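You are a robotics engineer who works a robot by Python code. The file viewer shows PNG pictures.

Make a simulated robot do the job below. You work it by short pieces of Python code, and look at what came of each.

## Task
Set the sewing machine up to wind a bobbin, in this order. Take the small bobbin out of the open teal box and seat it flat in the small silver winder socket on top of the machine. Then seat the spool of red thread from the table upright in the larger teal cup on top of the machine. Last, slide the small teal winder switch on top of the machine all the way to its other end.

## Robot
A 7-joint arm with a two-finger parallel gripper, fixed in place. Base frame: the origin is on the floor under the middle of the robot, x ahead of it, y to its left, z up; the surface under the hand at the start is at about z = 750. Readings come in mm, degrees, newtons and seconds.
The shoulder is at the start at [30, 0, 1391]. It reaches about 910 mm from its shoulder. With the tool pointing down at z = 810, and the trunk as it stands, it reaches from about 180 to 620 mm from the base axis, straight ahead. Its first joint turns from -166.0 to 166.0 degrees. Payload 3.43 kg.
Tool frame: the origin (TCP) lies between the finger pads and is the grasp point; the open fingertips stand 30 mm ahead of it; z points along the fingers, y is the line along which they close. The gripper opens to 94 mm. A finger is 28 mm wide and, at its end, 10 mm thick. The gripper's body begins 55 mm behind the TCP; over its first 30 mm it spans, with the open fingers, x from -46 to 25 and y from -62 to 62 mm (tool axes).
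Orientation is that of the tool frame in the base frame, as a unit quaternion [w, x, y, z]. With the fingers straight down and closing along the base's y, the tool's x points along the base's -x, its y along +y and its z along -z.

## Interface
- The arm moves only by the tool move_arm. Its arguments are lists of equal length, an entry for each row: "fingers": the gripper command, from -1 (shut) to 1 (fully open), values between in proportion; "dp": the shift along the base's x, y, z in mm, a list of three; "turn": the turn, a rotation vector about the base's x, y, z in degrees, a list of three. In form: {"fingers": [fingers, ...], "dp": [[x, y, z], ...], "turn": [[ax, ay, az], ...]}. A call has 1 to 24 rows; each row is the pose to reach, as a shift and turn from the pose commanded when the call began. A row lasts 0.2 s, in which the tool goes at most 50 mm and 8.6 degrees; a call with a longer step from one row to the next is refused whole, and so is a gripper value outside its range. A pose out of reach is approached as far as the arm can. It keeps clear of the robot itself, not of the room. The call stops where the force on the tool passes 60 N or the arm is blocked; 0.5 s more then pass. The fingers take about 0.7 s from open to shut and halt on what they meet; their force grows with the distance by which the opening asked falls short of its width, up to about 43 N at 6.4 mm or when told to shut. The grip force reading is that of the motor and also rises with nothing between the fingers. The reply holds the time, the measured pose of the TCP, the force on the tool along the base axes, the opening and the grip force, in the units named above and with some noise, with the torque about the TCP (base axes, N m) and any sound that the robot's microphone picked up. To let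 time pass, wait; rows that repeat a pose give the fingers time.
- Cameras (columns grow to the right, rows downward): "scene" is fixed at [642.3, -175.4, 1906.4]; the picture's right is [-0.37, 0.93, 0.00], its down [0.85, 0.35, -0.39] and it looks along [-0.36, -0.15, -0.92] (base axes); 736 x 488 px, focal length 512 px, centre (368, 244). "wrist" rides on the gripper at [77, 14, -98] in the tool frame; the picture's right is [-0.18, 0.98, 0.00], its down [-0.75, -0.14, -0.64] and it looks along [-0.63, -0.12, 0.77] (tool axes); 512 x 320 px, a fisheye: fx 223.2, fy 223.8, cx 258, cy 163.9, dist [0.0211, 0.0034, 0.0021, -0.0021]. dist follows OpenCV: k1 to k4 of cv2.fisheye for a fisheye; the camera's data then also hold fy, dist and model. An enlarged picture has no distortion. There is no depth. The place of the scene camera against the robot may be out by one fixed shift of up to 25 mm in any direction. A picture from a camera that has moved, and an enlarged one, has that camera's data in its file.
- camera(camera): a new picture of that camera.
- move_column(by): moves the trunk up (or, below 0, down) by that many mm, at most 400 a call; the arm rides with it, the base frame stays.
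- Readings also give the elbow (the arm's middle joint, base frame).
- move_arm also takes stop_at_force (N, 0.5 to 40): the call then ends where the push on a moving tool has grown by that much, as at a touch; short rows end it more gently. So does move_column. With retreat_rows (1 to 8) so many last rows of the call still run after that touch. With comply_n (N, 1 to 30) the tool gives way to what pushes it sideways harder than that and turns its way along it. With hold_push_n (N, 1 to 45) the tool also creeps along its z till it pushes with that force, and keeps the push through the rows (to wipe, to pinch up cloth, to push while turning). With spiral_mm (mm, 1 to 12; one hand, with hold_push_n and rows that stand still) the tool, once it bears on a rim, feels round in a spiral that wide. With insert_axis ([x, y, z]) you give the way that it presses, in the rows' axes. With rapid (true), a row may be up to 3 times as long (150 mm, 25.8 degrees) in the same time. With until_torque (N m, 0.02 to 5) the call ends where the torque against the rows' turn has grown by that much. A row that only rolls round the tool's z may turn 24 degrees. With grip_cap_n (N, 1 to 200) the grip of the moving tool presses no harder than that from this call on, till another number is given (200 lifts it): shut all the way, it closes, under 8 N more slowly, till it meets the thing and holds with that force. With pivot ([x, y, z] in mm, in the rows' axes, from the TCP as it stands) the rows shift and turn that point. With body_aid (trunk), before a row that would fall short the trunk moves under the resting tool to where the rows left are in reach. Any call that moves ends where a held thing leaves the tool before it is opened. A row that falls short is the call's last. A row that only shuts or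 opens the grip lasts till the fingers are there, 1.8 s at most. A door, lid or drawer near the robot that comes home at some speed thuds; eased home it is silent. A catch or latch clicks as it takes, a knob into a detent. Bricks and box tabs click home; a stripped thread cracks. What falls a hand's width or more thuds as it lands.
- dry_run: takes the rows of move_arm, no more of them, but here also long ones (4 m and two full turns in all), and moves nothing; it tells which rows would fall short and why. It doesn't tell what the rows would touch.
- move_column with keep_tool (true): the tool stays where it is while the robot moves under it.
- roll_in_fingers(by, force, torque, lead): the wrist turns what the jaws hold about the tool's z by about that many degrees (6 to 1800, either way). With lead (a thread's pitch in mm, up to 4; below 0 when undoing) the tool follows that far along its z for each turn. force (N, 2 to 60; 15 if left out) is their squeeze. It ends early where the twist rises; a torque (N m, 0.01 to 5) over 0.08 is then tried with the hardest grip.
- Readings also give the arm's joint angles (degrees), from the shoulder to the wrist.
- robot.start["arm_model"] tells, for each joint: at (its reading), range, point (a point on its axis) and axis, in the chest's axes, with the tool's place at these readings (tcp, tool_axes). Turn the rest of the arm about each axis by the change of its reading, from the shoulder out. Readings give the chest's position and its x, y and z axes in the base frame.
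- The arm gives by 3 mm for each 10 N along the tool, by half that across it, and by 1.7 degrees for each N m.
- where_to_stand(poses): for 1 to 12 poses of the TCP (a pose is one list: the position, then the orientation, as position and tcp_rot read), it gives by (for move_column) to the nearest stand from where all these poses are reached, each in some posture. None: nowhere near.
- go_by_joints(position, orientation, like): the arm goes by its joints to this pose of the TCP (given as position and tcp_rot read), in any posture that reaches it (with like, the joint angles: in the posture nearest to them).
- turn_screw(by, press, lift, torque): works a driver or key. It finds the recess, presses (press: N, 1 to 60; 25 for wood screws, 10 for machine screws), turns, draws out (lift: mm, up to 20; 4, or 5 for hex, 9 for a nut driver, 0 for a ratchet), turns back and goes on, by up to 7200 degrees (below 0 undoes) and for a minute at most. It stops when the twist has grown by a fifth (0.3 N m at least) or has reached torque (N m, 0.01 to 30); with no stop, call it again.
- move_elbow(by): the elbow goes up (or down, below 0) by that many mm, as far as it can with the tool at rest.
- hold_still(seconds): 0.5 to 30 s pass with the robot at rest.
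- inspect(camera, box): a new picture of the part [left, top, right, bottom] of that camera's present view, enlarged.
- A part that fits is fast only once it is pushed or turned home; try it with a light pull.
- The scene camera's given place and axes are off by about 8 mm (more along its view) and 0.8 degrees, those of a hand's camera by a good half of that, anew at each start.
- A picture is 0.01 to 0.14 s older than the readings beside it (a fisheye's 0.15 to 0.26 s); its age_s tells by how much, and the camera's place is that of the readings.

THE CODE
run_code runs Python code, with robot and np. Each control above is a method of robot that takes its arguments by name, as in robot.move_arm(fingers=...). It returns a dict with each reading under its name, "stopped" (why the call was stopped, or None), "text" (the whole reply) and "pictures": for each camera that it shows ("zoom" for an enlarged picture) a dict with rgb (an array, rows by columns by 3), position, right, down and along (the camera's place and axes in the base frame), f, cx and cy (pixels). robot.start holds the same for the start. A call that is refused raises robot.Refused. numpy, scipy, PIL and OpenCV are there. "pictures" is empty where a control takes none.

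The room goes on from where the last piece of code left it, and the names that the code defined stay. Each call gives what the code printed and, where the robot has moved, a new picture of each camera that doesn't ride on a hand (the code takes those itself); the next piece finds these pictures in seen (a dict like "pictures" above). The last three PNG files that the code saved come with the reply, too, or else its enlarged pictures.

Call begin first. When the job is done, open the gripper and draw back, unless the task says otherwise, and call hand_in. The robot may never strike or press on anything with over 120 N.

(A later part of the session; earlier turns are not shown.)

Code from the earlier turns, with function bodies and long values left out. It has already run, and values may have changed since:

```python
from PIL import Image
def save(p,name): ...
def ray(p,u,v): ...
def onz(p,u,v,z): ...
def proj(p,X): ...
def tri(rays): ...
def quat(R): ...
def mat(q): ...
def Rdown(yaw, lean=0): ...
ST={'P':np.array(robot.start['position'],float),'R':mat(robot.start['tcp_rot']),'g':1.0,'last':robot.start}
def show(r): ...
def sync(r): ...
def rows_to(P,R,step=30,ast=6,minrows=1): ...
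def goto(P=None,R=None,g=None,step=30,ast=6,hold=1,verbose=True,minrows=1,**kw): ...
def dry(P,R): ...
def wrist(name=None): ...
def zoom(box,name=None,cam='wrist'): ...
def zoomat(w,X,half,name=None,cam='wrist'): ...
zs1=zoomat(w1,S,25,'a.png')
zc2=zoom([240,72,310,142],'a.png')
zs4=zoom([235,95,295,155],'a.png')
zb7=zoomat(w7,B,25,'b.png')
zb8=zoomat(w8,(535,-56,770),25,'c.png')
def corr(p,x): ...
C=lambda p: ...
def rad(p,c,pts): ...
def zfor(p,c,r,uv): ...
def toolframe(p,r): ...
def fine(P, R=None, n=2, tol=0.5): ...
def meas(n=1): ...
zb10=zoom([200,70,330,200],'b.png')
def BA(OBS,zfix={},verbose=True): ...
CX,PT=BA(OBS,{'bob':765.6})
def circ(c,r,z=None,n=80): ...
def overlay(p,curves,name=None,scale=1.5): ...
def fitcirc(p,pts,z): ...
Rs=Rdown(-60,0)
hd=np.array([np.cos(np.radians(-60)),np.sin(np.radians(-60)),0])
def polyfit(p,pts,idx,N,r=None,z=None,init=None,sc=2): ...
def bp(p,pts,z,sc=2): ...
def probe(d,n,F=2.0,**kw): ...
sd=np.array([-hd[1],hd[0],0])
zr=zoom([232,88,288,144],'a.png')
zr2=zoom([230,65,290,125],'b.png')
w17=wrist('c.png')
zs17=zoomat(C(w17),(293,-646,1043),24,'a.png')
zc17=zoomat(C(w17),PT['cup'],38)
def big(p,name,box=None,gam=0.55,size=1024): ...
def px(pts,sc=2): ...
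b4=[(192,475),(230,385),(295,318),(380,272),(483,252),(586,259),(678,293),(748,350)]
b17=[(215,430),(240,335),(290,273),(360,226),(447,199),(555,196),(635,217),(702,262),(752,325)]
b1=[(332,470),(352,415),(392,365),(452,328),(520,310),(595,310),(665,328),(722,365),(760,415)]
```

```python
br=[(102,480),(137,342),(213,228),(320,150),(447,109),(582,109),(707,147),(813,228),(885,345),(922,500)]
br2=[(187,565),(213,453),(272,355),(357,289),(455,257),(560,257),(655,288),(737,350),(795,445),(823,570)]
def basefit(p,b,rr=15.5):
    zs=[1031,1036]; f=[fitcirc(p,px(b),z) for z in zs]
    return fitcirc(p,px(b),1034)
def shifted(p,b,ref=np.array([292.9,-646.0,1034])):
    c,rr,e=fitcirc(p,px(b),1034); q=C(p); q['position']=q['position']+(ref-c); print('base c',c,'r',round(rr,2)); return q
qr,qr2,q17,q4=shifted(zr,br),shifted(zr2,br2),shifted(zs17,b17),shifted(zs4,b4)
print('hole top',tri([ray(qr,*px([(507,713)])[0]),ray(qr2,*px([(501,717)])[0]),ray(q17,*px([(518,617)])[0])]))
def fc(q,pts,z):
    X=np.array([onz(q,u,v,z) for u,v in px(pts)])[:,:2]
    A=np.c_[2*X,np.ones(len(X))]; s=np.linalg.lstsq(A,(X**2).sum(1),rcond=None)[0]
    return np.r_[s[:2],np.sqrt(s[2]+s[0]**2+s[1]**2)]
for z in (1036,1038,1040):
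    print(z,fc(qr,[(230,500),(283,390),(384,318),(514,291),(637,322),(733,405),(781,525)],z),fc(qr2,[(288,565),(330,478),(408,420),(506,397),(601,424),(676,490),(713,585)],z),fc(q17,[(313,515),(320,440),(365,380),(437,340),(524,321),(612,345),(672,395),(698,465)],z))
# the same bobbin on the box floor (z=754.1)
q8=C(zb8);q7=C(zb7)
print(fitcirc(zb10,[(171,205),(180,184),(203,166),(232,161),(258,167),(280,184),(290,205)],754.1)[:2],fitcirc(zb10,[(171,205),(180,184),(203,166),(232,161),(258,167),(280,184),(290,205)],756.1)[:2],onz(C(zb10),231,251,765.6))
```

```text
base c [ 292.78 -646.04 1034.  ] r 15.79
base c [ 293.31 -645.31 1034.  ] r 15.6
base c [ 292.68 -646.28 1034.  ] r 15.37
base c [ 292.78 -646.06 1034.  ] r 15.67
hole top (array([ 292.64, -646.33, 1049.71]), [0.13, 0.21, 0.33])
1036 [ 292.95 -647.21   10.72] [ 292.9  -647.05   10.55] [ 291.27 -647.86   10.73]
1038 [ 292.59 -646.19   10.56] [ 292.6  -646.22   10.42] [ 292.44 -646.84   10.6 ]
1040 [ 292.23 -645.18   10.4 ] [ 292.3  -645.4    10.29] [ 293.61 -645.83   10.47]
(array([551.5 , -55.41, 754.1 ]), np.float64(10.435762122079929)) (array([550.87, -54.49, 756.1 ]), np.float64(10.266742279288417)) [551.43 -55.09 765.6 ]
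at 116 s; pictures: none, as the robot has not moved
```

```python
goto((300,-635,1115),Rs,step=15,hold=2)
goto((292.5,-646.2,1100),Rs,g=-1,step=8,hold=6,grip_cap_n=20)
m,r=meas();print(m,r['grip_width']); ST['P']=m.copy()
r,r2=probe(np.array([292.5,-646.2,1072])-m,22,3)
zoom([215,75,305,165],'a.png')
r=robot.move_arm(fingers=[-1]*8,dp=[[0,0,0]]*8,turn=[[0,0,0]]*8,hold_push_n=14); print(r['text'])
zoom([215,75,305,165],'b.png')
sync(r)
r=goto(ST['P']+[0,0,30],step=6,hold=2)
r=goto(g=0,hold=4)
zr3=zoom([230,65,290,125],'c.png')
```

```text
t 118.9 pos [ 301.7 -634.8 1115.9] F [0.1, -0.5, 0.2] T [0.04, 0.04, 0.0] w 93.7 gf 0.0 stop None
  err [1.7 0.2 0.9] [0.   0.   0.16] j [61.8, 70.6, -17.5, 35.0, 17.0, 75.9, -12.2]
t 121.4 pos [ 293.7 -645.3 1100. ] F [0.0, -1.0, -0.4] T [0.01, 0.0, -0.01] w 49.4 gf 0.0 stop None
  err [1.2 0.9 0. ] [-0.1   0.06  0.16] j [63.6, 74.4, -17.3, 29.5, 17.0, 77.2, -12.4]
[ 293.5 -644.  1100.6] 37.5
stop [ 292.7 -646.4 1080.6] [-0.4, 0.3, 1.0] -> [ 292.7 -646.4 1080.6] [-0.4, 0.33, 1.17] [0.05, 0.01, 0.03] w 0.0
time_s: 128.4
position: [292.6, -646.3, 1080.6]
tcp_rot: [0.003, 0.499, 0.867, -0.004]
force: [-0.8, -0.6, 13.9]
mean force: [-0.55, -0.26, 11.29]
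ft_torque: [0.11, 0.07, -0.02]
grip_width: 0.0
grasp_force: 33.7
joint angles: [63.7, 76.2, -17.1, 29.1, 17.0, 75.5, -12.4]
elbow: [178.9, -328.9, 1331.1]
joints allow a turn about the tool's z of: [190.0, -170.0]
trunk travel left (down, up): [-290.0, 300.0]
chest position: [0.9, 0.4, 1279.7]
chest axes: [[1.0, 0.0, 0.0004], [0.0, 1.0, -0.0007], [-0.0004, 0.0007, 1.0]]
!! time_s: 129.9
position: [292.4, -646.0, 1104.6]
tcp_rot: [0.003, 0.499, 0.867, -0.004]
force: [-0.4, 0.2, 0.0]
mean force: [0.11, 0.33, 0.43]
ft_torque: [0.0, 0.0, 0.01]
grip_width: 0.0
grasp_force: 33.5
joint angles: [63.7, 74.2, -17.1, 29.3, 16.7, 77.3, -12.3]
elbow: [181.3, -329.3, 1345.2]
joints allow a turn about the tool's z of: [190.0, -170.0]
trunk travel left (down, up): [-290.0, 300.0]
chest position: [0.6, -0.2, 1280.3]
chest axes: [[1.0, 0.0, -0.0002], [0.0, 1.0, 0.0003], [0.0002, -0.0003, 1.0]]
t 131.7 pos [ 292.3 -645.7 1105. ] F [0.3, -0.4, -0.2] T [-0.01, 0.02, 0.01] w 46.9 gf 0.1 stop None
  err [-0.1  0.3  0.4] [ 0.21  0.14 -0.  ] j [63.7, 74.1, -17.1, 29.5, 16.7, 77.3, -12.3]
at 132 s; pictures: scene, a.png, b.png, c.png
```

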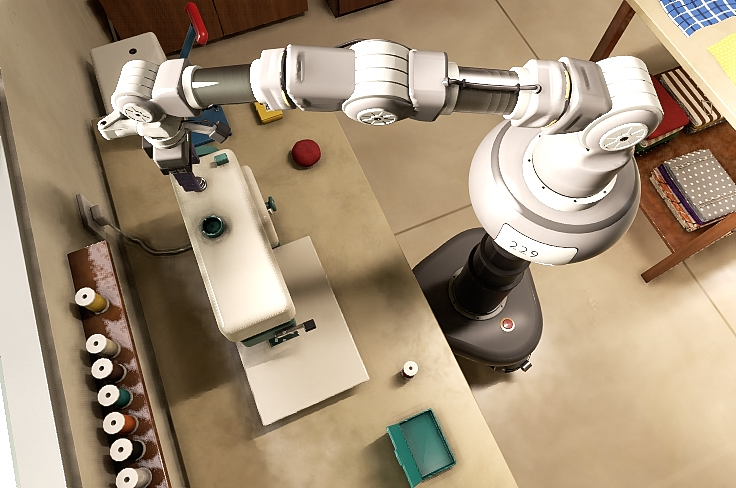

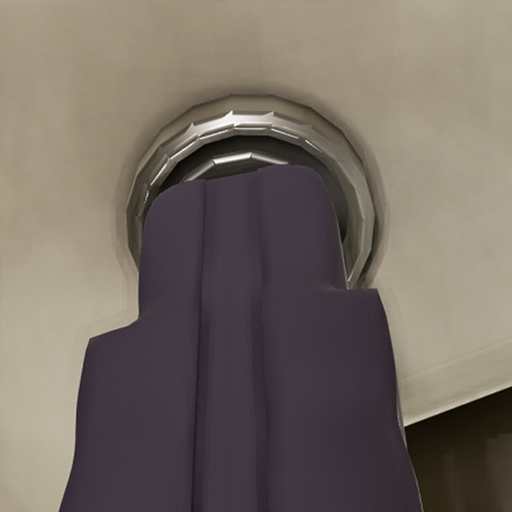

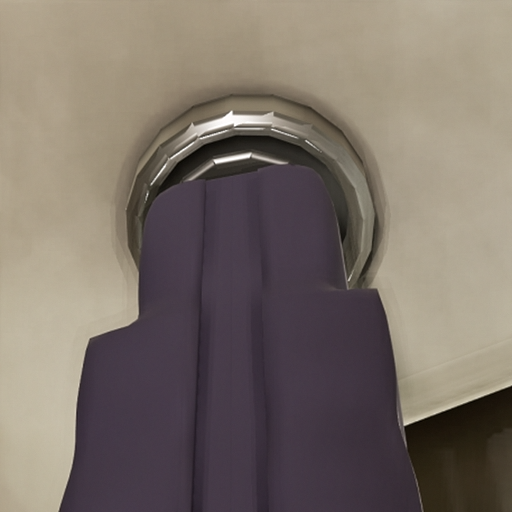

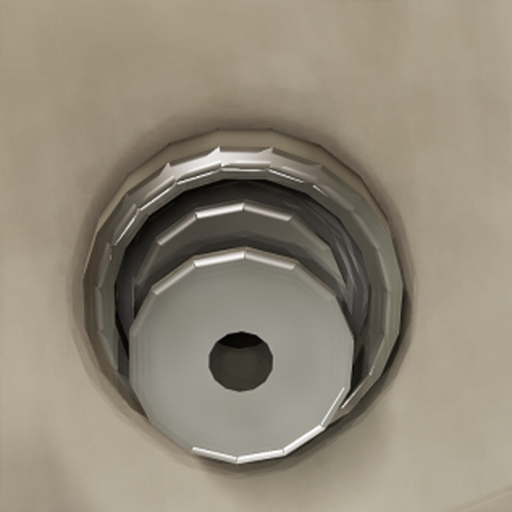

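```python
big(zc17,'a.png',gam=0.8); big(zc2,'b.png',gam=0.8)
goto((340,-570,1160),Rdown(-55,0),g=1,step=20,hold=2)
goto((420,-330,1160),Rdown(-35,0),step=35)
goto((425,-150,1080),Rdown(-20,0),step=35)
r=robot.move_column(by=-110); sync(r); show(r)
```

```text
t 133.6 pos [ 341.1 -569.1 1158.1] F [0.1, 0.0, 0.1] T [0.01, -0.02, -0.01] w 94.1 gf 0.2 stop None
  err [ 1.1  0.9 -1.9] [ 0.41  0.04 -0.18] j [54.1, 57.3, -16.7, 54.9, 15.1, 70.1, -13.5]
t 136.2 pos [ 421.7 -329.1 1160.1] F [0.2, -0.3, -0.2] T [0.0, 0.04, 0.01] w 94.1 gf 0.0 stop None
  err [1.7 0.9 0.1] [ 0.18  0.18 -0.17] j [31.2, 34.8, -12.3, 97.3, 9.4, 49.2, -12.4]
t 137.9 pos [ 426.4 -148.6 1079.3] F [0.5, 0.0, 0.1] T [-0.02, 0.02, 0.02] w 94.1 gf 0.1 stop None
  err [ 1.4  1.4 -0.7] [ 0.08  0.45 -0.28] j [15.2, 33.8, -6.7, 118.2, 7.7, 28.8, -7.2]
t 139.7 pos [ 424.5 -149.8  971.1] F [0.2, 0.0, 0.2] T [-0.02, 0.0, -0.02] w 94.1 gf 0.1 stop None
at 140 s; pictures: scene, a.png, b.png
```

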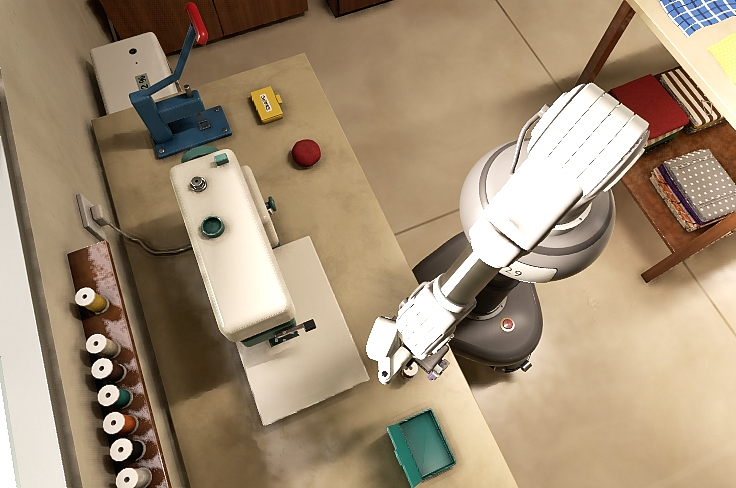

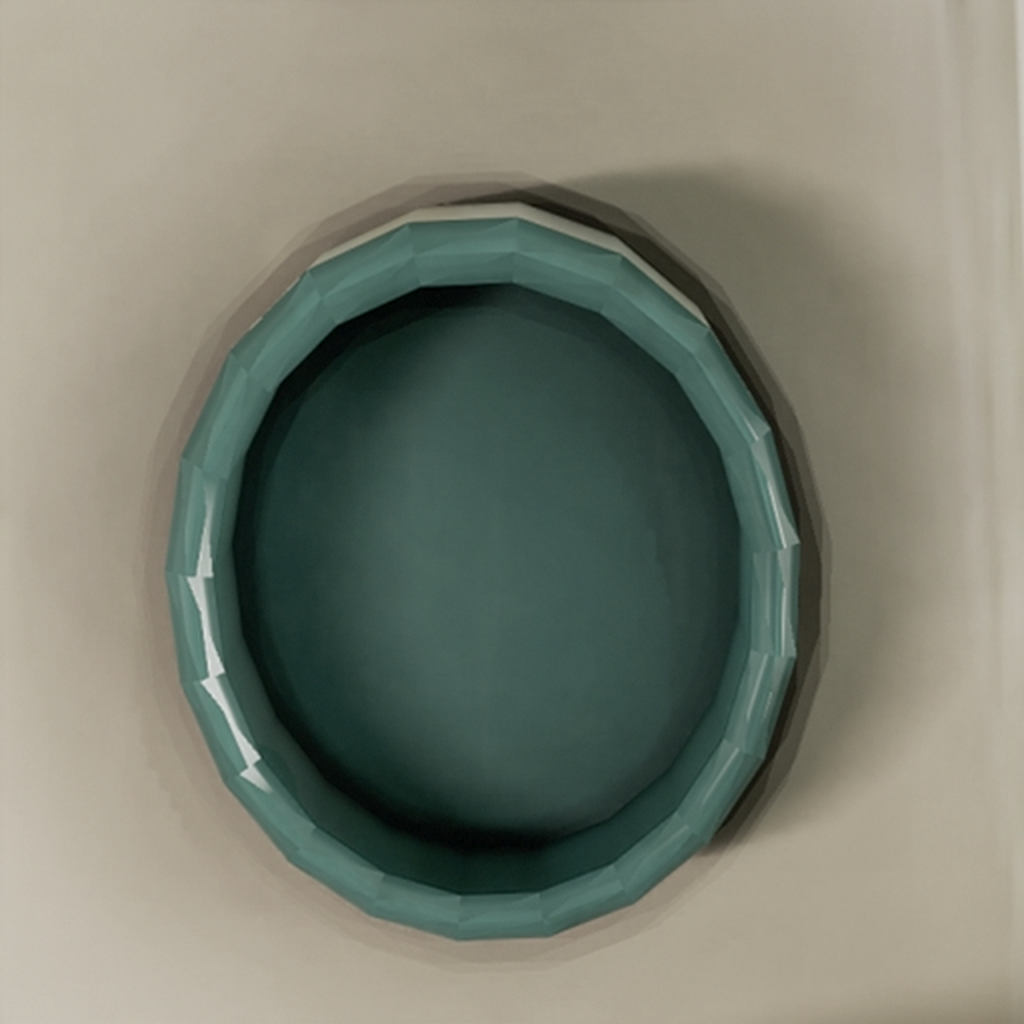

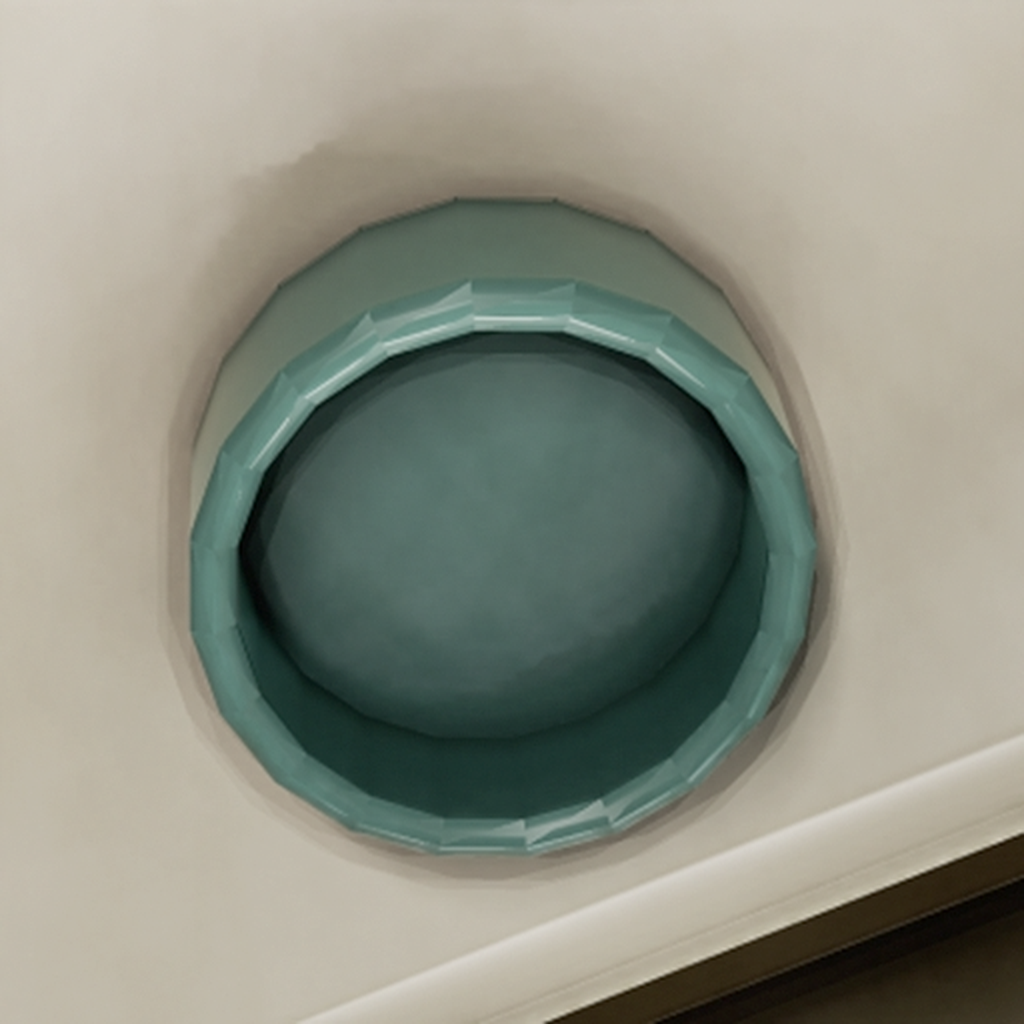

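```python
o17=[(165,573),(182,458),(230,354),(308,272),(410,223),(518,218),(620,252),(708,328),(771,432),(799,544),(794,656),(765,760),(707,845),(636,905),(549,936),(457,940),(368,915),(288,860),(222,780),(181,680)]
o2=[(192,543),(220,451),(283,371),(370,311),(471,280),(575,282),(672,314),(748,373),(799,452),(816,543),(805,638),(765,720),(697,790),(615,835),(525,855),(440,853),(355,830),(278,782),(222,715),(192,630)]
for z in (1042,1045,1048): print(z,fitcirc(zc17,px(o17),z)[:2],fitcirc(zc2,px(o2),z)[:2])
print('base',fitcirc(zc2,px([(222,365),(280,287),(361,229),(456,198),(556,199),(648,231),(724,290),(778,372)]),1034)[:2])
for z in (1036,1038): print('floor',fitcirc(zc2,px([(262,615),(300,675),(365,718),(440,738),(520,738),(600,715),(675,660),(725,590),(745,505)]),z)[:2])
Rp=Rdown(-20,0)
goto((425.3,-138.7,880),Rp,g=56/47-1,step=20,hold=3)
m,r=meas(); ST['P']=m.copy()
goto((425.3,-138.7,845),Rp,step=8,hold=2)
m,r=meas()
zp20=zoom([190,50,330,190]); r20=r
SP=PT['spool']
overlay(zp20,[(circ(SP,15.5),'cyan'),(circ(SP,15.5,750),'yellow')],'a.png')
```

```text
1042 (array([ 362.52, -576.08, 1042.  ]), np.float64(20.81280313883375)) (array([ 365.29, -576.82, 1042.  ]), np.float64(20.78826506832671))
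1045 (array([ 363.01, -575.83, 1045.  ]), np.float64(20.427139346228337)) (array([ 364.54, -575.48, 1045.  ]), np.float64(20.444058538475446))
1048 (array([ 363.51, -575.59, 1048.  ]), np.float64(20.041475553622632)) (array([ 363.79, -574.15, 1048.  ]), np.float64(20.099852008630652))
base (array([ 364.06, -574.54, 1034.  ]), np.float64(20.36186027984947))
floor (array([ 364.11, -574.95, 1036.  ]), np.float64(17.08971072968417))
floor (array([ 363.64, -574.11, 1038.  ]), np.float64(16.907112968188525))
t 142.0 pos [ 426.8 -141.   879.2] F [0.4, -0.4, -0.4] T [0.01, -0.01, 0.01] w 58.1 gf 0.1 stop None
  err [ 1.5 -2.3 -0.8] [ 0.21 -0.15  0.08] j [16.3, 46.2, -3.7, 117.4, 10.3, 16.6, -8.9]
t 144.0 pos [ 425.4 -138.9  843.3] F [0.2, 0.2, 0.7] T [-0.01, 0.0, 0.02] w 56.1 gf 0.1 stop None
  err [ 0.1 -0.2 -1.7] [ 0.21 -0.15  0.19] j [17.1, 51.3, -2.7, 115.8, 10.5, 13.1, -9.2]
at 144 s; pictures: scene, a.png
```

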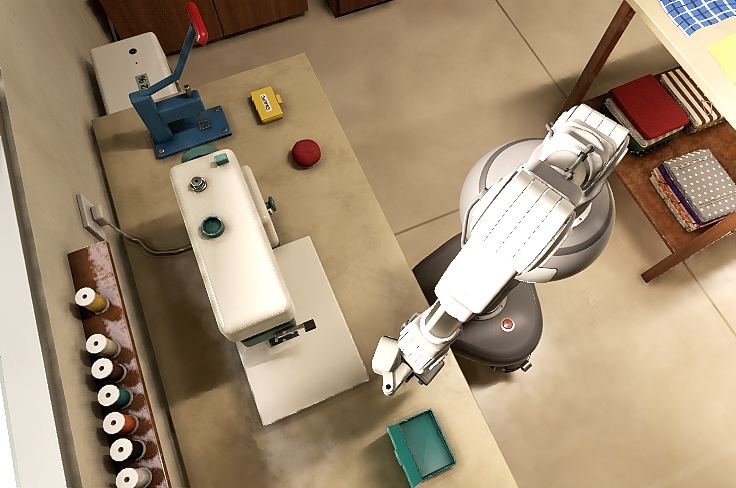

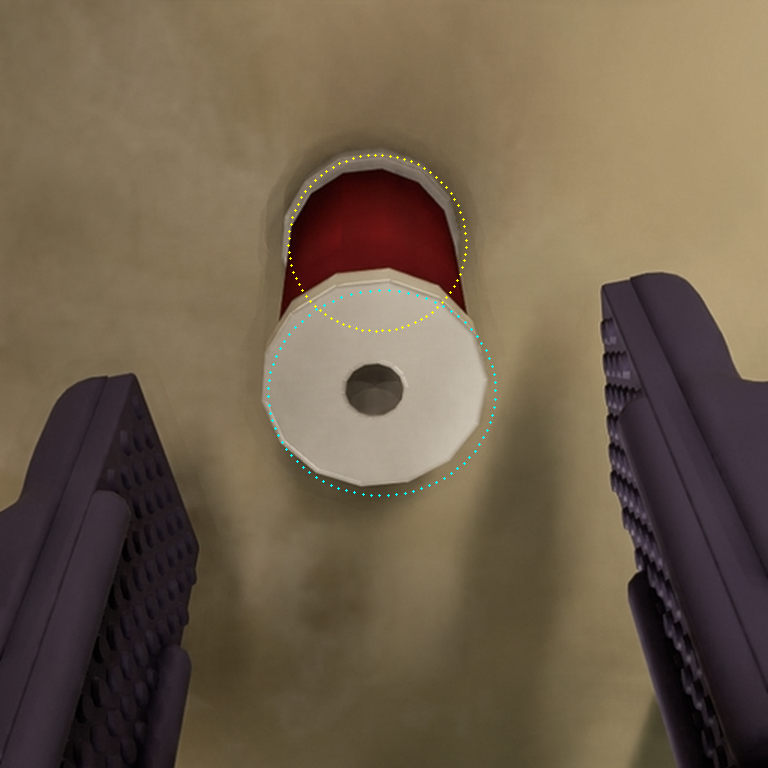

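```python
SP2=onz(C(zp20),374.5/1.5-0.17,389/1.5-0.17,804.6); print(SP2)
ST['P']=m.copy()
goto((SP2[0],SP2[1],809),Rp,step=5,hold=2)
m,r=meas()
zp21=zoom([190,70,330,210],'a.png'); r21=r; print(m)
```

```text
[ 423.41 -138.73  804.6 ]
t 146.5 pos [ 423.3 -138.8  811.2] F [0.3, 0.3, 0.1] T [-0.02, 0.01, 0.0] w 56.1 gf 0.0 stop None
  err [-0.11 -0.07  2.2 ] [ 0.21 -0.15  0.08] j [17.9, 56.4, -1.9, 113.9, 10.6, 9.8, -9.5]
[ 423.3 -138.7  811.1]
at 147 s; pictures: scene, a.png
```

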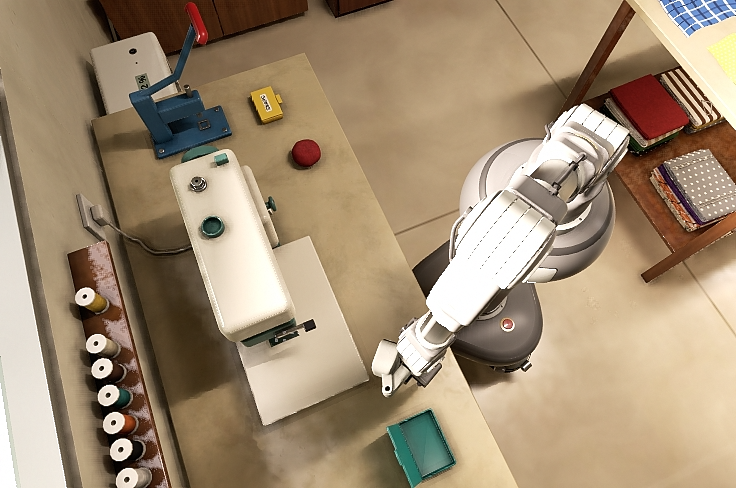

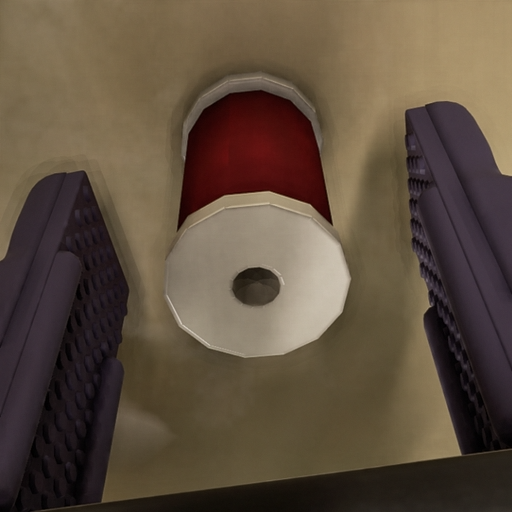

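```python
q=toolframe(C(zp21),r21)
print('top',onz(q,256.5,286,811.1-804.6))
def fct(q,pts,z):
    X=np.array([onz(q,u,v,z) for u,v in pts])[:,:2]
    A=np.c_[2*X,np.ones(len(X))]; s=np.linalg.lstsq(A,(X**2).sum(1),rcond=None)[0]
    return np.r_[s[:2],np.sqrt(s[2]+s[0]**2+s[1]**2)]
botpts=[(182,128),(190,104),(208,84),(233,74),(263,72),(292,82),(313,102),(323,130)]
print('bottom',fct(q,botpts,61.1))
r=goto(g=36/47-1,hold=3)
for i in range(3):
    r=robot.move_arm(fingers=[-1]*6,dp=[[0,0,0]]*6,turn=[[0,0,0]]*6,grip_cap_n=18); show(r)
    if r['grasp_force']>10: break
ST['g']=-1
zp22=zoom([190,70,330,210],'a.png'); r22=r
r=goto(ST['P']+[0,0,30],step=5,hold=2)
m,r=meas()
zp23=zoom([190,70,330,210],'b.png'); r23=r; print(r['mean force'])
```

```text
top [-0.38  1.18  6.5 ]
bottom [-0.75  0.79 15.69]
t 148.9 pos [ 423.6 -139.8  810.8] F [0.0, -0.5, -0.5] T [0.01, -0.01, 0.03] w 36.2 gf 0.0 stop None
  err [ 0.19 -1.07  1.8 ] [ 0.21 -0.15  0.08] j [18.0, 56.5, -1.9, 113.8, 10.5, 9.8, -9.5]
t 151.3 pos [ 424.5 -139.6  810.8] F [-0.7, 0.2, 0.6] T [0.01, 0.0, 0.02] w 29.9 gf 15.5 stop None
t 153.1 pos [ 423.7 -140.3  839.4] F [0.3, -0.1, -0.4] T [0.0, -0.02, 0.0] w 29.9 gf 16.1 stop None
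  err [ 0.29 -1.57  0.4 ] [ 0.21 -0.15  0.08] j [17.5, 52.1, -2.5, 115.8, 10.3, 12.4, -9.3]
[-0.42, 0.34, -0.01]
at 154 s; pictures: scene, a.png, b.png
```

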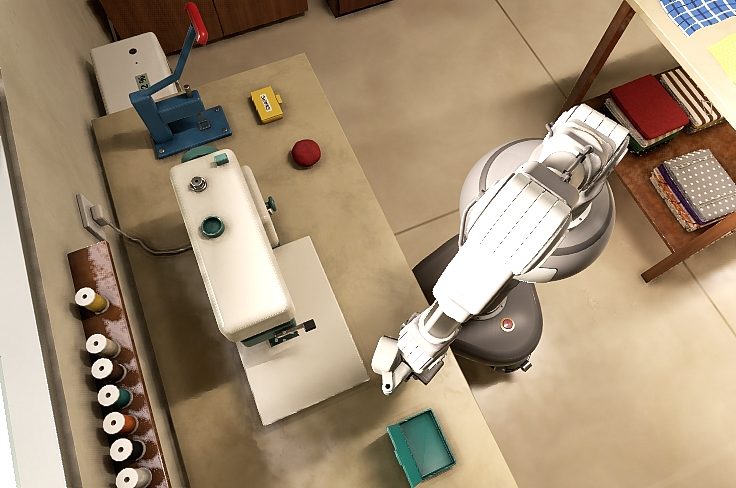

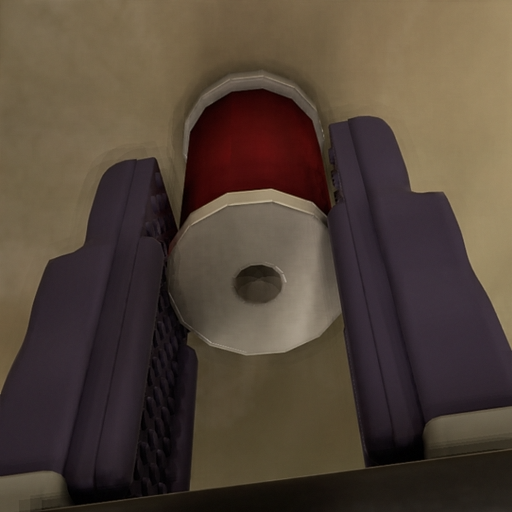

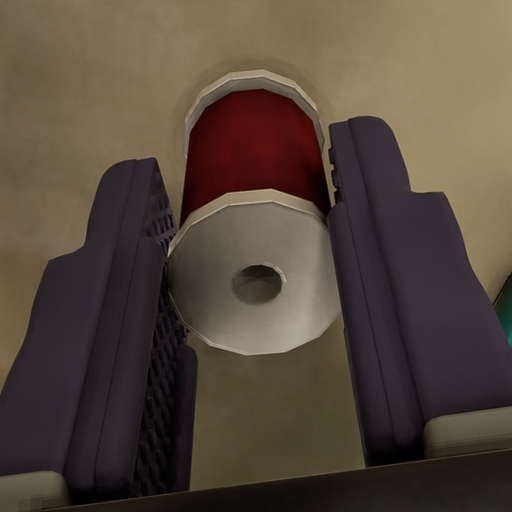

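```python
q=toolframe(C(zp21),r21)
print('top r',fct(q,[(165,291),(167,259),(186,229),(222,208),(267,203),(311,217),(341,246),(351,279),(343,311),(319,339),(283,355),(244,357),(208,348),(179,324)],6.5))
goto((425,-140,980),Rp,step=25)
r=robot.move_column(by=125); sync(r); show(r)
goto((430,-180,1175),Rdown(-25,0),step=25)
goto((410,-420,1180),Rdown(-50,0),step=30)
Rc=Rdown(-60,0)
goto((363.7,-575,1160),Rc,step=25,hold=3)
m,r=meas(); ST['P']=m.copy()
goto((363.7,-575,1132),Rc,step=7,hold=3)
m,r=meas();print(m)
CUP=np.array([363.7,-575.0,1046.5])
zc24=zoom([200,40,320,160]); r24=r
overlay(zc24,[(circ(CUP,20.3),'red'),(circ(CUP,20.3,1034),'yellow')],'a.png',scale=2)
```

```text
top r [-0.57  1.23 15.44]
t 155.5 pos [ 425.9 -140.   981.4] F [-0.7, 0.8, -0.7] T [0.01, -0.05, 0.01] w 29.9 gf 15.8 stop None
  err [0.9 0.  1.4] [ 0.23 -0.04  0.08] j [14.0, 31.8, -6.8, 119.1, 7.8, 29.6, -6.7]
t 157.5 pos [ 426.8 -140.6 1105. ] F [0.1, 0.7, -0.2] T [-0.01, 0.01, 0.01] w 29.9 gf 15.6 stop None
t 158.8 pos [ 427.9 -180.3 1175.1] F [0.1, 0.4, -0.4] T [0.02, 0.02, 0.0] w 29.9 gf 15.7 stop None
  err [-2.1 -0.3  0.1] [ 0.31 -0.19  0.18] j [15.6, 25.0, -10.9, 113.7, 7.3, 41.9, -6.0]
t 161.2 pos [ 410.8 -419.2 1182.4] F [0.8, -0.1, -0.6] T [0.01, 0.0, -0.01] w 29.9 gf 15.8 stop None
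  err [0.8 0.8 2.4] [-0.2  -0.16  0.46] j [36.7, 41.8, -17.4, 83.3, 13.8, 56.7, -7.9]
t 163.2 pos [ 362.2 -575.5 1160.1] F [0.0, -0.6, -0.1] T [-0.02, 0.01, -0.01] w 29.9 gf 15.8 stop None
  err [-1.5 -0.5  0.1] [-0.31 -0.08  0.41] j [52.6, 60.9, -18.3, 49.5, 16.8, 71.4, -7.5]
t 165.4 pos [ 365.4 -573.8 1133.3] F [-0.7, 0.7, 0.5] T [-0.02, 0.0, -0.01] w 29.9 gf 16.1 stop None
  err [1.7 1.2 1.3] [-0.31 -0.08  0.41] j [52.4, 62.8, -18.0, 50.6, 17.0, 68.4, -7.6]
[ 365.4 -573.8 1133.4]
at 166 s; pictures: scene, a.png
```

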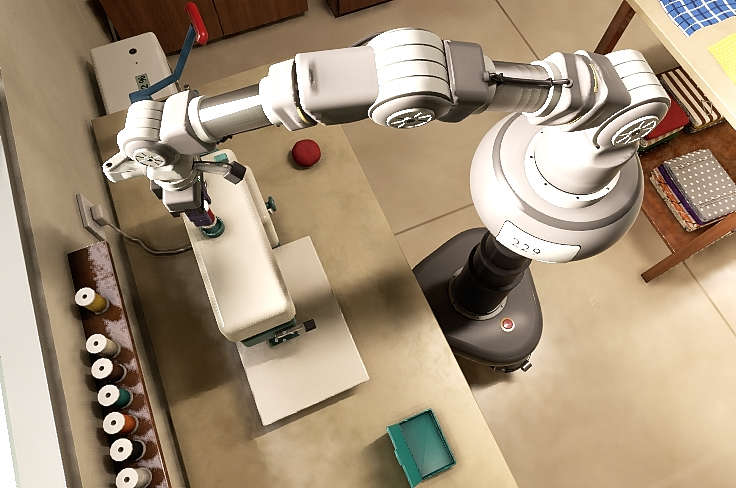

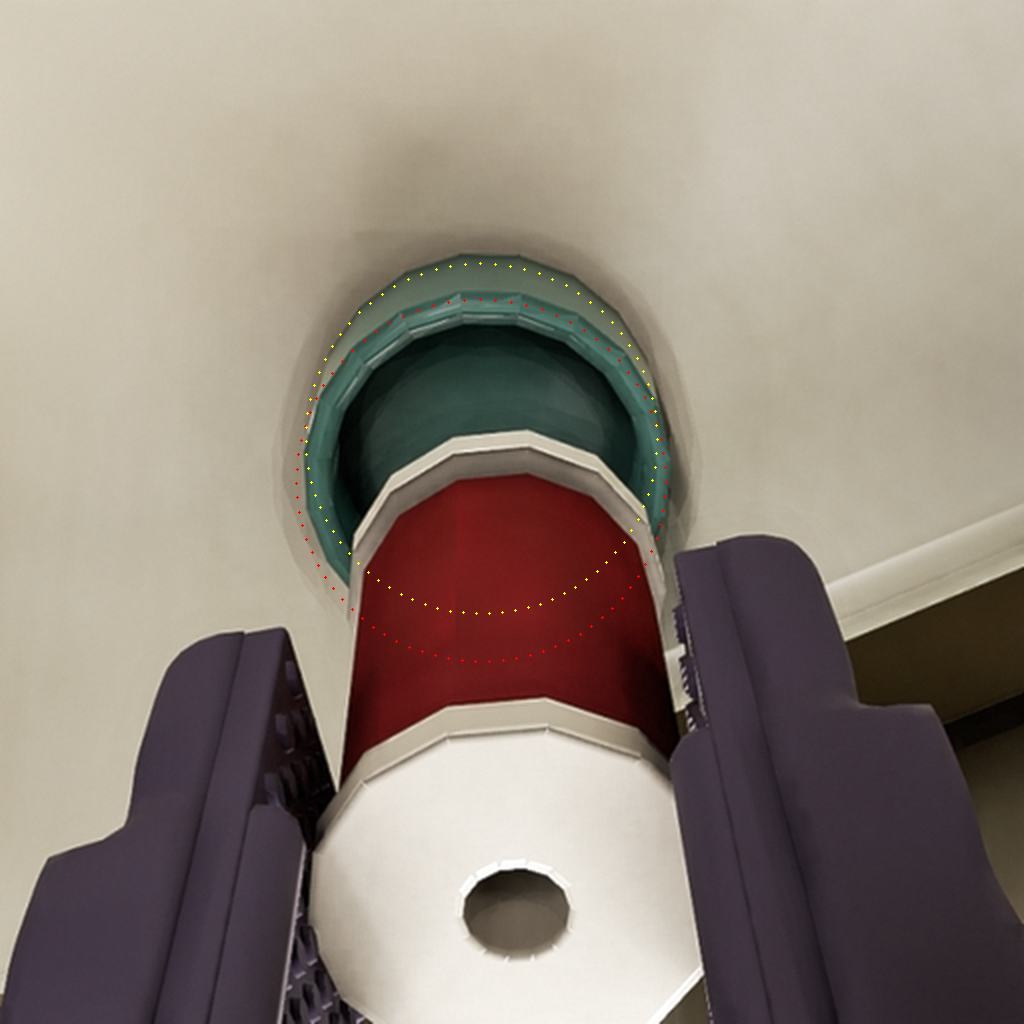

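```python
sb=[(352,535),(387,478),(452,437),(530,430),(600,456),(648,510)]
cr=[(304,470),(309,420),(328,372),(362,334),(402,307),(458,293),(521,293),(578,314),(624,350),(655,400),(669,460),(666,515)]
a=fitcirc(zc24,px(sb),m[2]-60.8);b=fitcirc(zc24,px(cr),1046.5);print(a,b)
d=b[0]-a[0]; print(d)
ST['P']=m.copy()
goto(m+[d[0],d[1],1112-m[2]],Rc,step=4,hold=3)
m,r=meas();print(m)
zc25=zoom([215,55,305,145]); big(zc25,'a.png',gam=0.8)
```

```text
(array([ 365.67, -573.23, 1072.6 ]), np.float64(15.678338480841703), array([ 0.01, -0.01, -0.  , -0.02,  0.05, -0.03])) (array([ 363.84, -573.75, 1046.5 ]), np.float64(20.158402158971853), array([-0.25, -0.03,  0.24,  0.13,  0.14, -0.2 , -0.07, -0.05,  0.03,
       -0.05, -0.08,  0.18]))
[ -1.83  -0.52 -26.1 ]
t 167.8 pos [ 361.6 -575.9 1111.1] F [0.5, 0.4, -0.1] T [0.0, 0.0, 0.01] w 29.9 gf 15.7 stop None
  err [-1.97 -1.58 -0.9 ] [-0.31 -0.08  0.41] j [52.7, 64.4, -17.6, 51.0, 17.2, 66.4, -7.9]
[ 361.6 -575.9 1111.3]
at 168 s; pictures: scene, a.png
```

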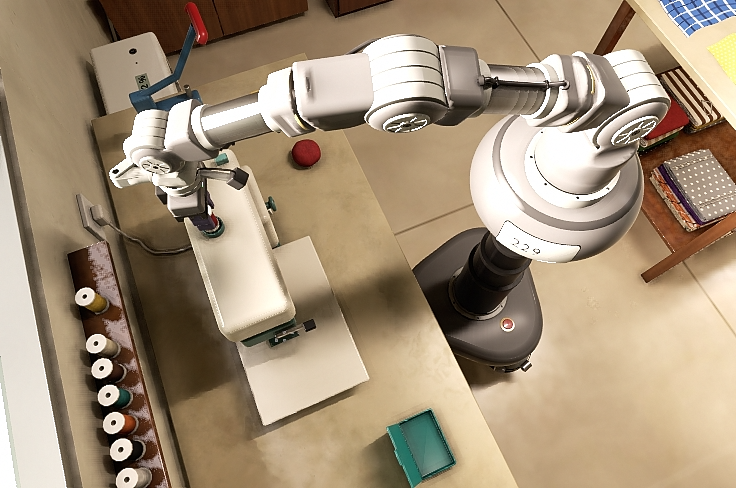

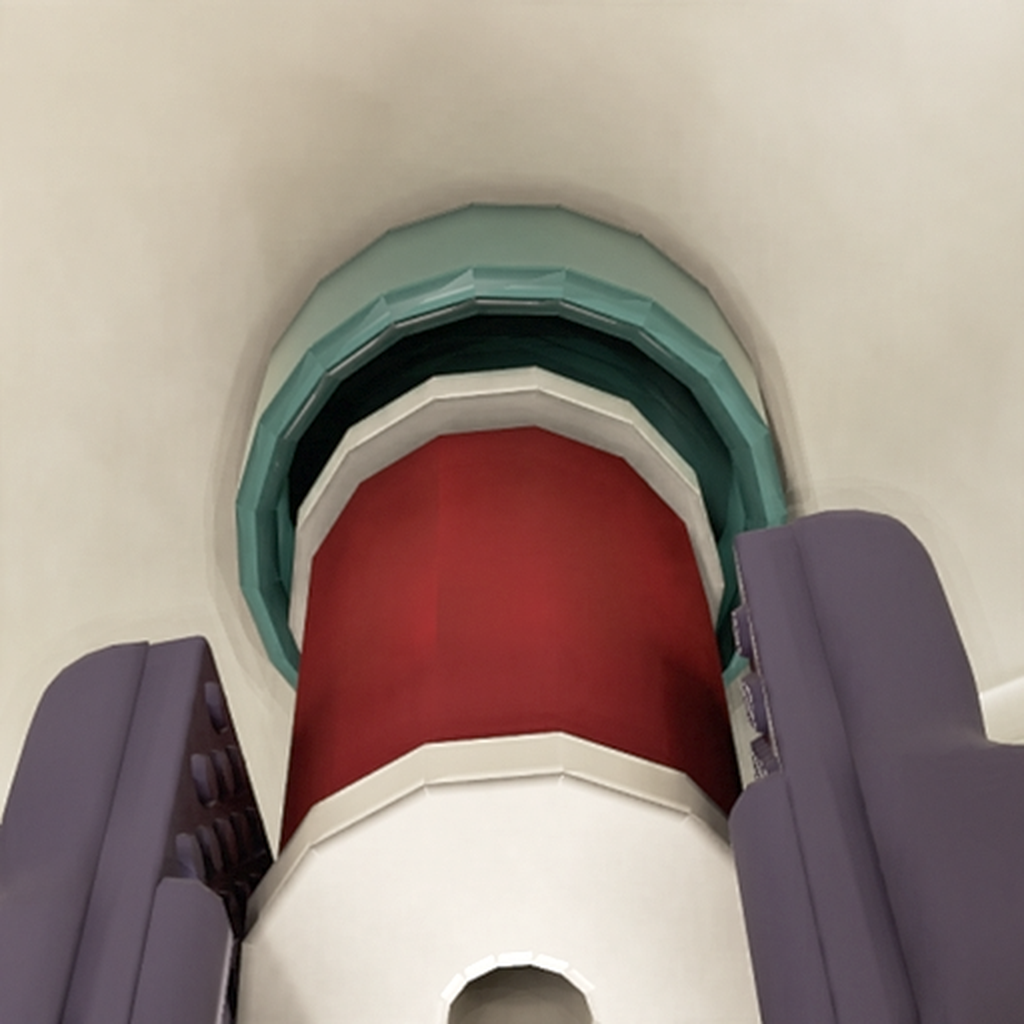

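```python
sb=[(299,507),(347,430),(435,375),(537,366),(630,402),(695,472)]
cr=[(236,503),(258,420),(309,349),(384,294),(473,268),(565,269),(651,297),(721,353),(768,425),(786,510),(241,585)]
cb=[(272,350),(319,283),(388,232),(473,205),(560,206),(641,234),(708,288),(751,360)]
a=fitcirc(zc25,px(sb),m[2]-60.8);print(a)
for z in (1045,1046.5,1048): print(fitcirc(zc25,px(cr),z)[:2])
print(fitcirc(zc25,px(cb),1034)[:2])
b=fitcirc(zc25,px(cr),1046.5); d=b[0]-a[0]; print(d)
r,r2=probe([d[0],d[1],-1.0],3,4)
zc26=zoom([215,55,305,145]); big(zc26,'a.png',gam=0.8)
```

```text
(array([ 363.1 , -576.49, 1050.5 ]), np.float64(15.387404965776588), array([ 0.01, -0.03,  0.01,  0.02, -0.02,  0.  ]))
(array([ 363.65, -576.43, 1045.  ]), np.float64(20.290196430513515))
(array([ 363.41, -575.8 , 1046.5 ]), np.float64(20.099056297756665))
(array([ 363.17, -575.16, 1048.  ]), np.float64(19.907916164988958))
(array([ 363.31, -575.54, 1034.  ]), np.float64(20.046302501969112))
[ 0.31  0.69 -4.  ]
free [ 364.7 -574.6 1109.7] [0.0, 0.1, -0.1] -> [ 364.7 -574.6 1109.7] [-0.48, 0.26, -0.13] [0.03, 0.02, -0.03] w 29.9
at 170 s; pictures: scene, a.png
```

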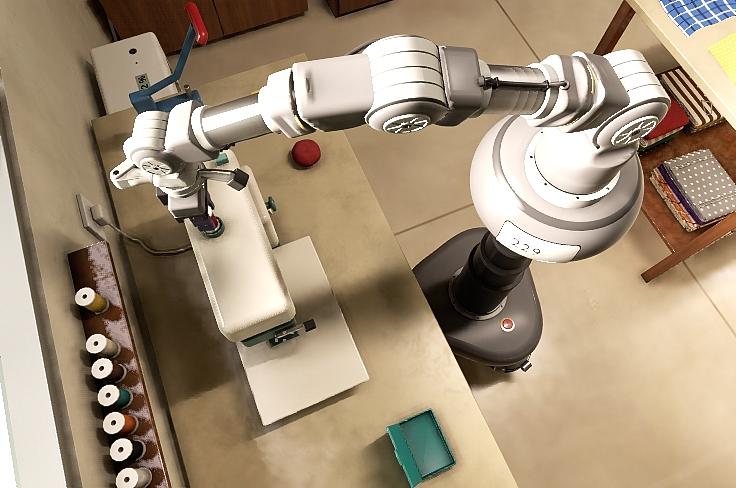

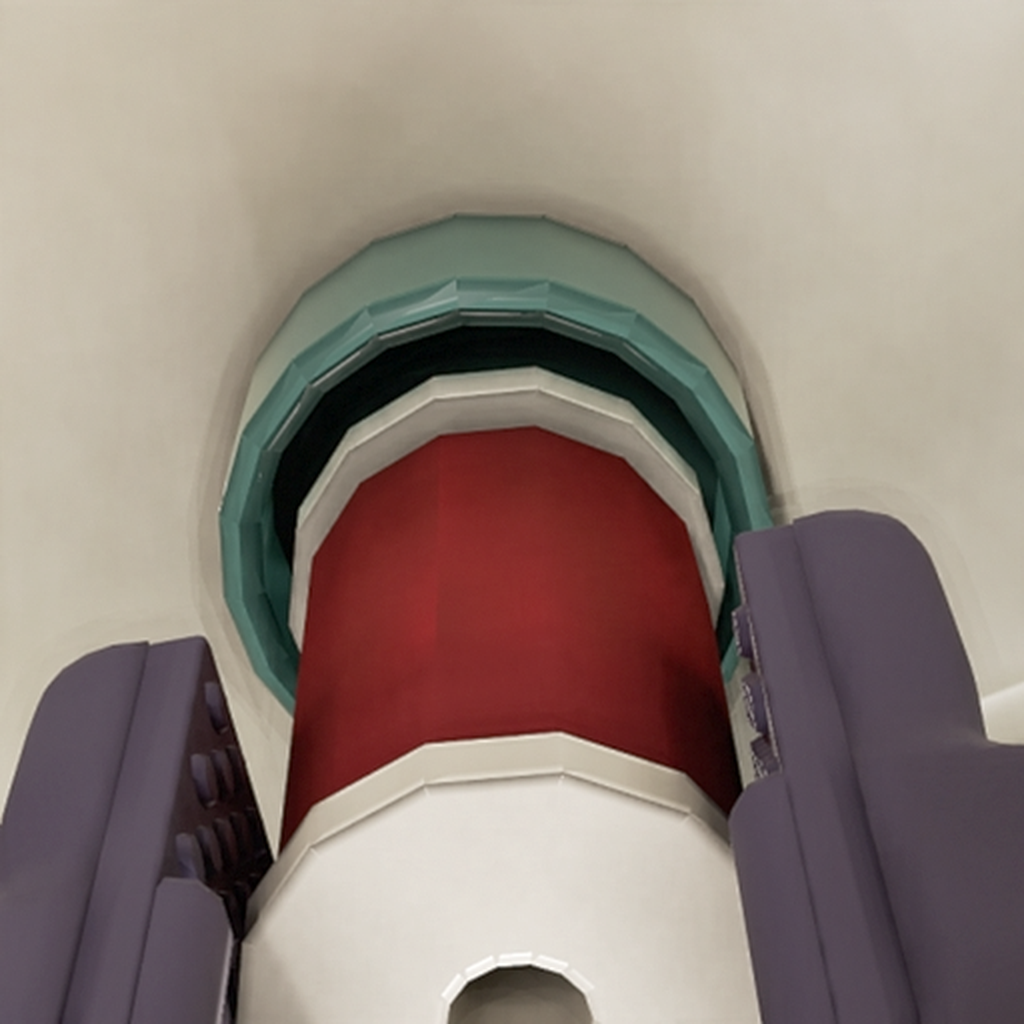

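```python
r,r2=probe(-0.5*sd+[0,0,-17],22,4)
zc27=zoom([215,55,305,145]); big(zc27,'a.png',gam=0.8)
```

```text
stop [ 362.9 -574.7 1109.9] [-0.4, 0.6, 1.7] -> [ 362.9 -574.8 1109.9] [-0.02, 0.3, 1.51] [0.02, 0.0, -0.01] w 29.9
at 172 s; pictures: scene, a.png
```

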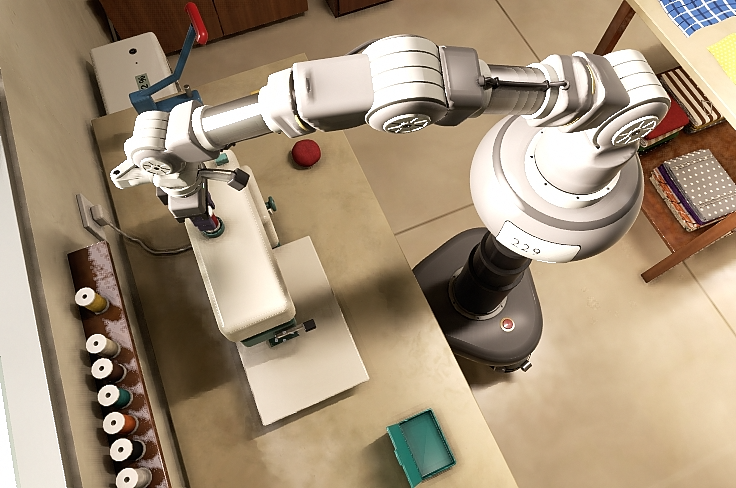

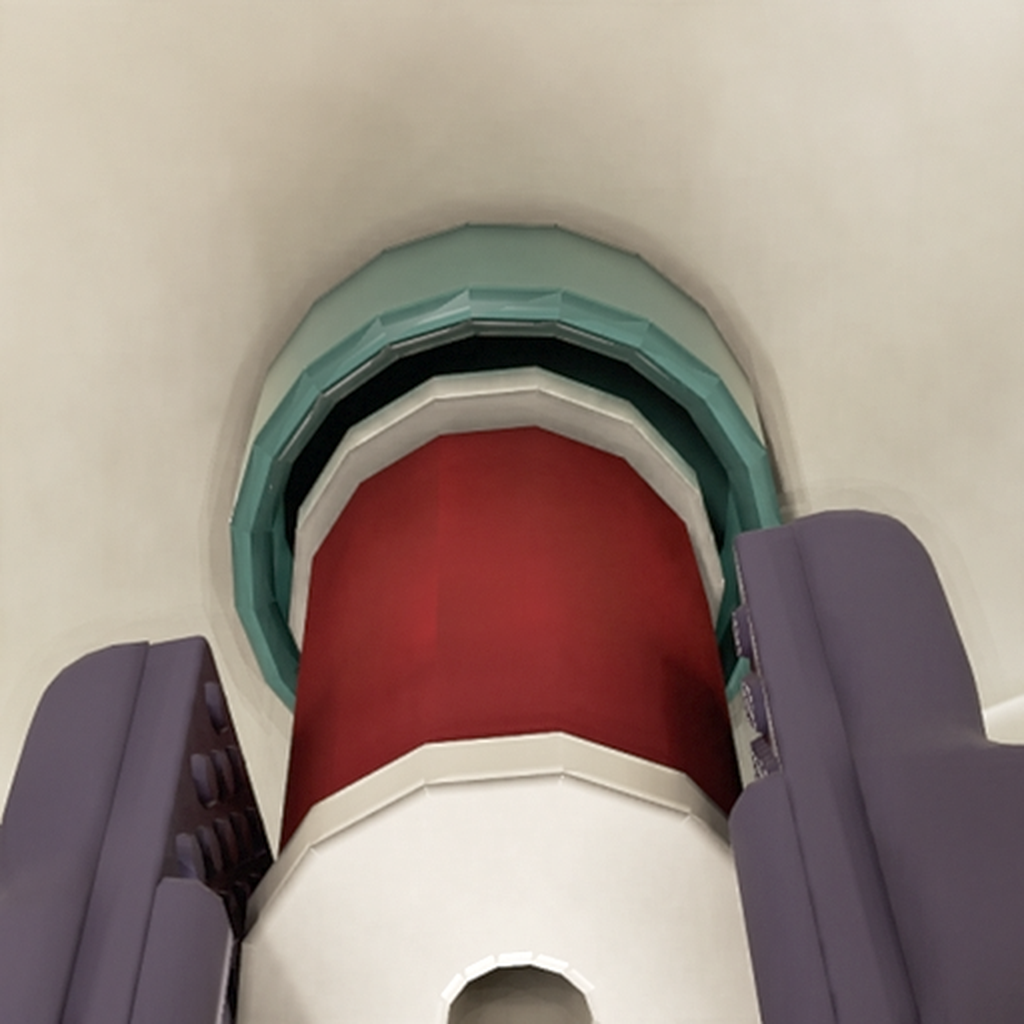

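```python
r,r2=probe(-1.0*hd+[0,0,0.8],3,5)
zc28=zoom([215,55,305,145]); big(zc28,'a.png',gam=0.8)
r,r2=probe([0,0,-16],22,4)
zc29=zoom([215,55,305,145]); big(zc29,'b.png',gam=0.8)
```

```text
free [ 362.6 -573.9 1110. ] [-0.2, 0.4, 0.5] -> [ 362.6 -573.9 1110.1] [0.03, -0.2, 0.06] [-0.03, 0.01, 0.0] w 29.9
stop [ 362.3 -572.  1099.4] [-0.9, 0.2, 2.0] -> [ 362.2 -571.8 1099.4] [-0.3, -0.22, 1.79] [-0.03, -0.04, -0.02] w 29.9
at 179 s; pictures: scene, a.png, b.png
```

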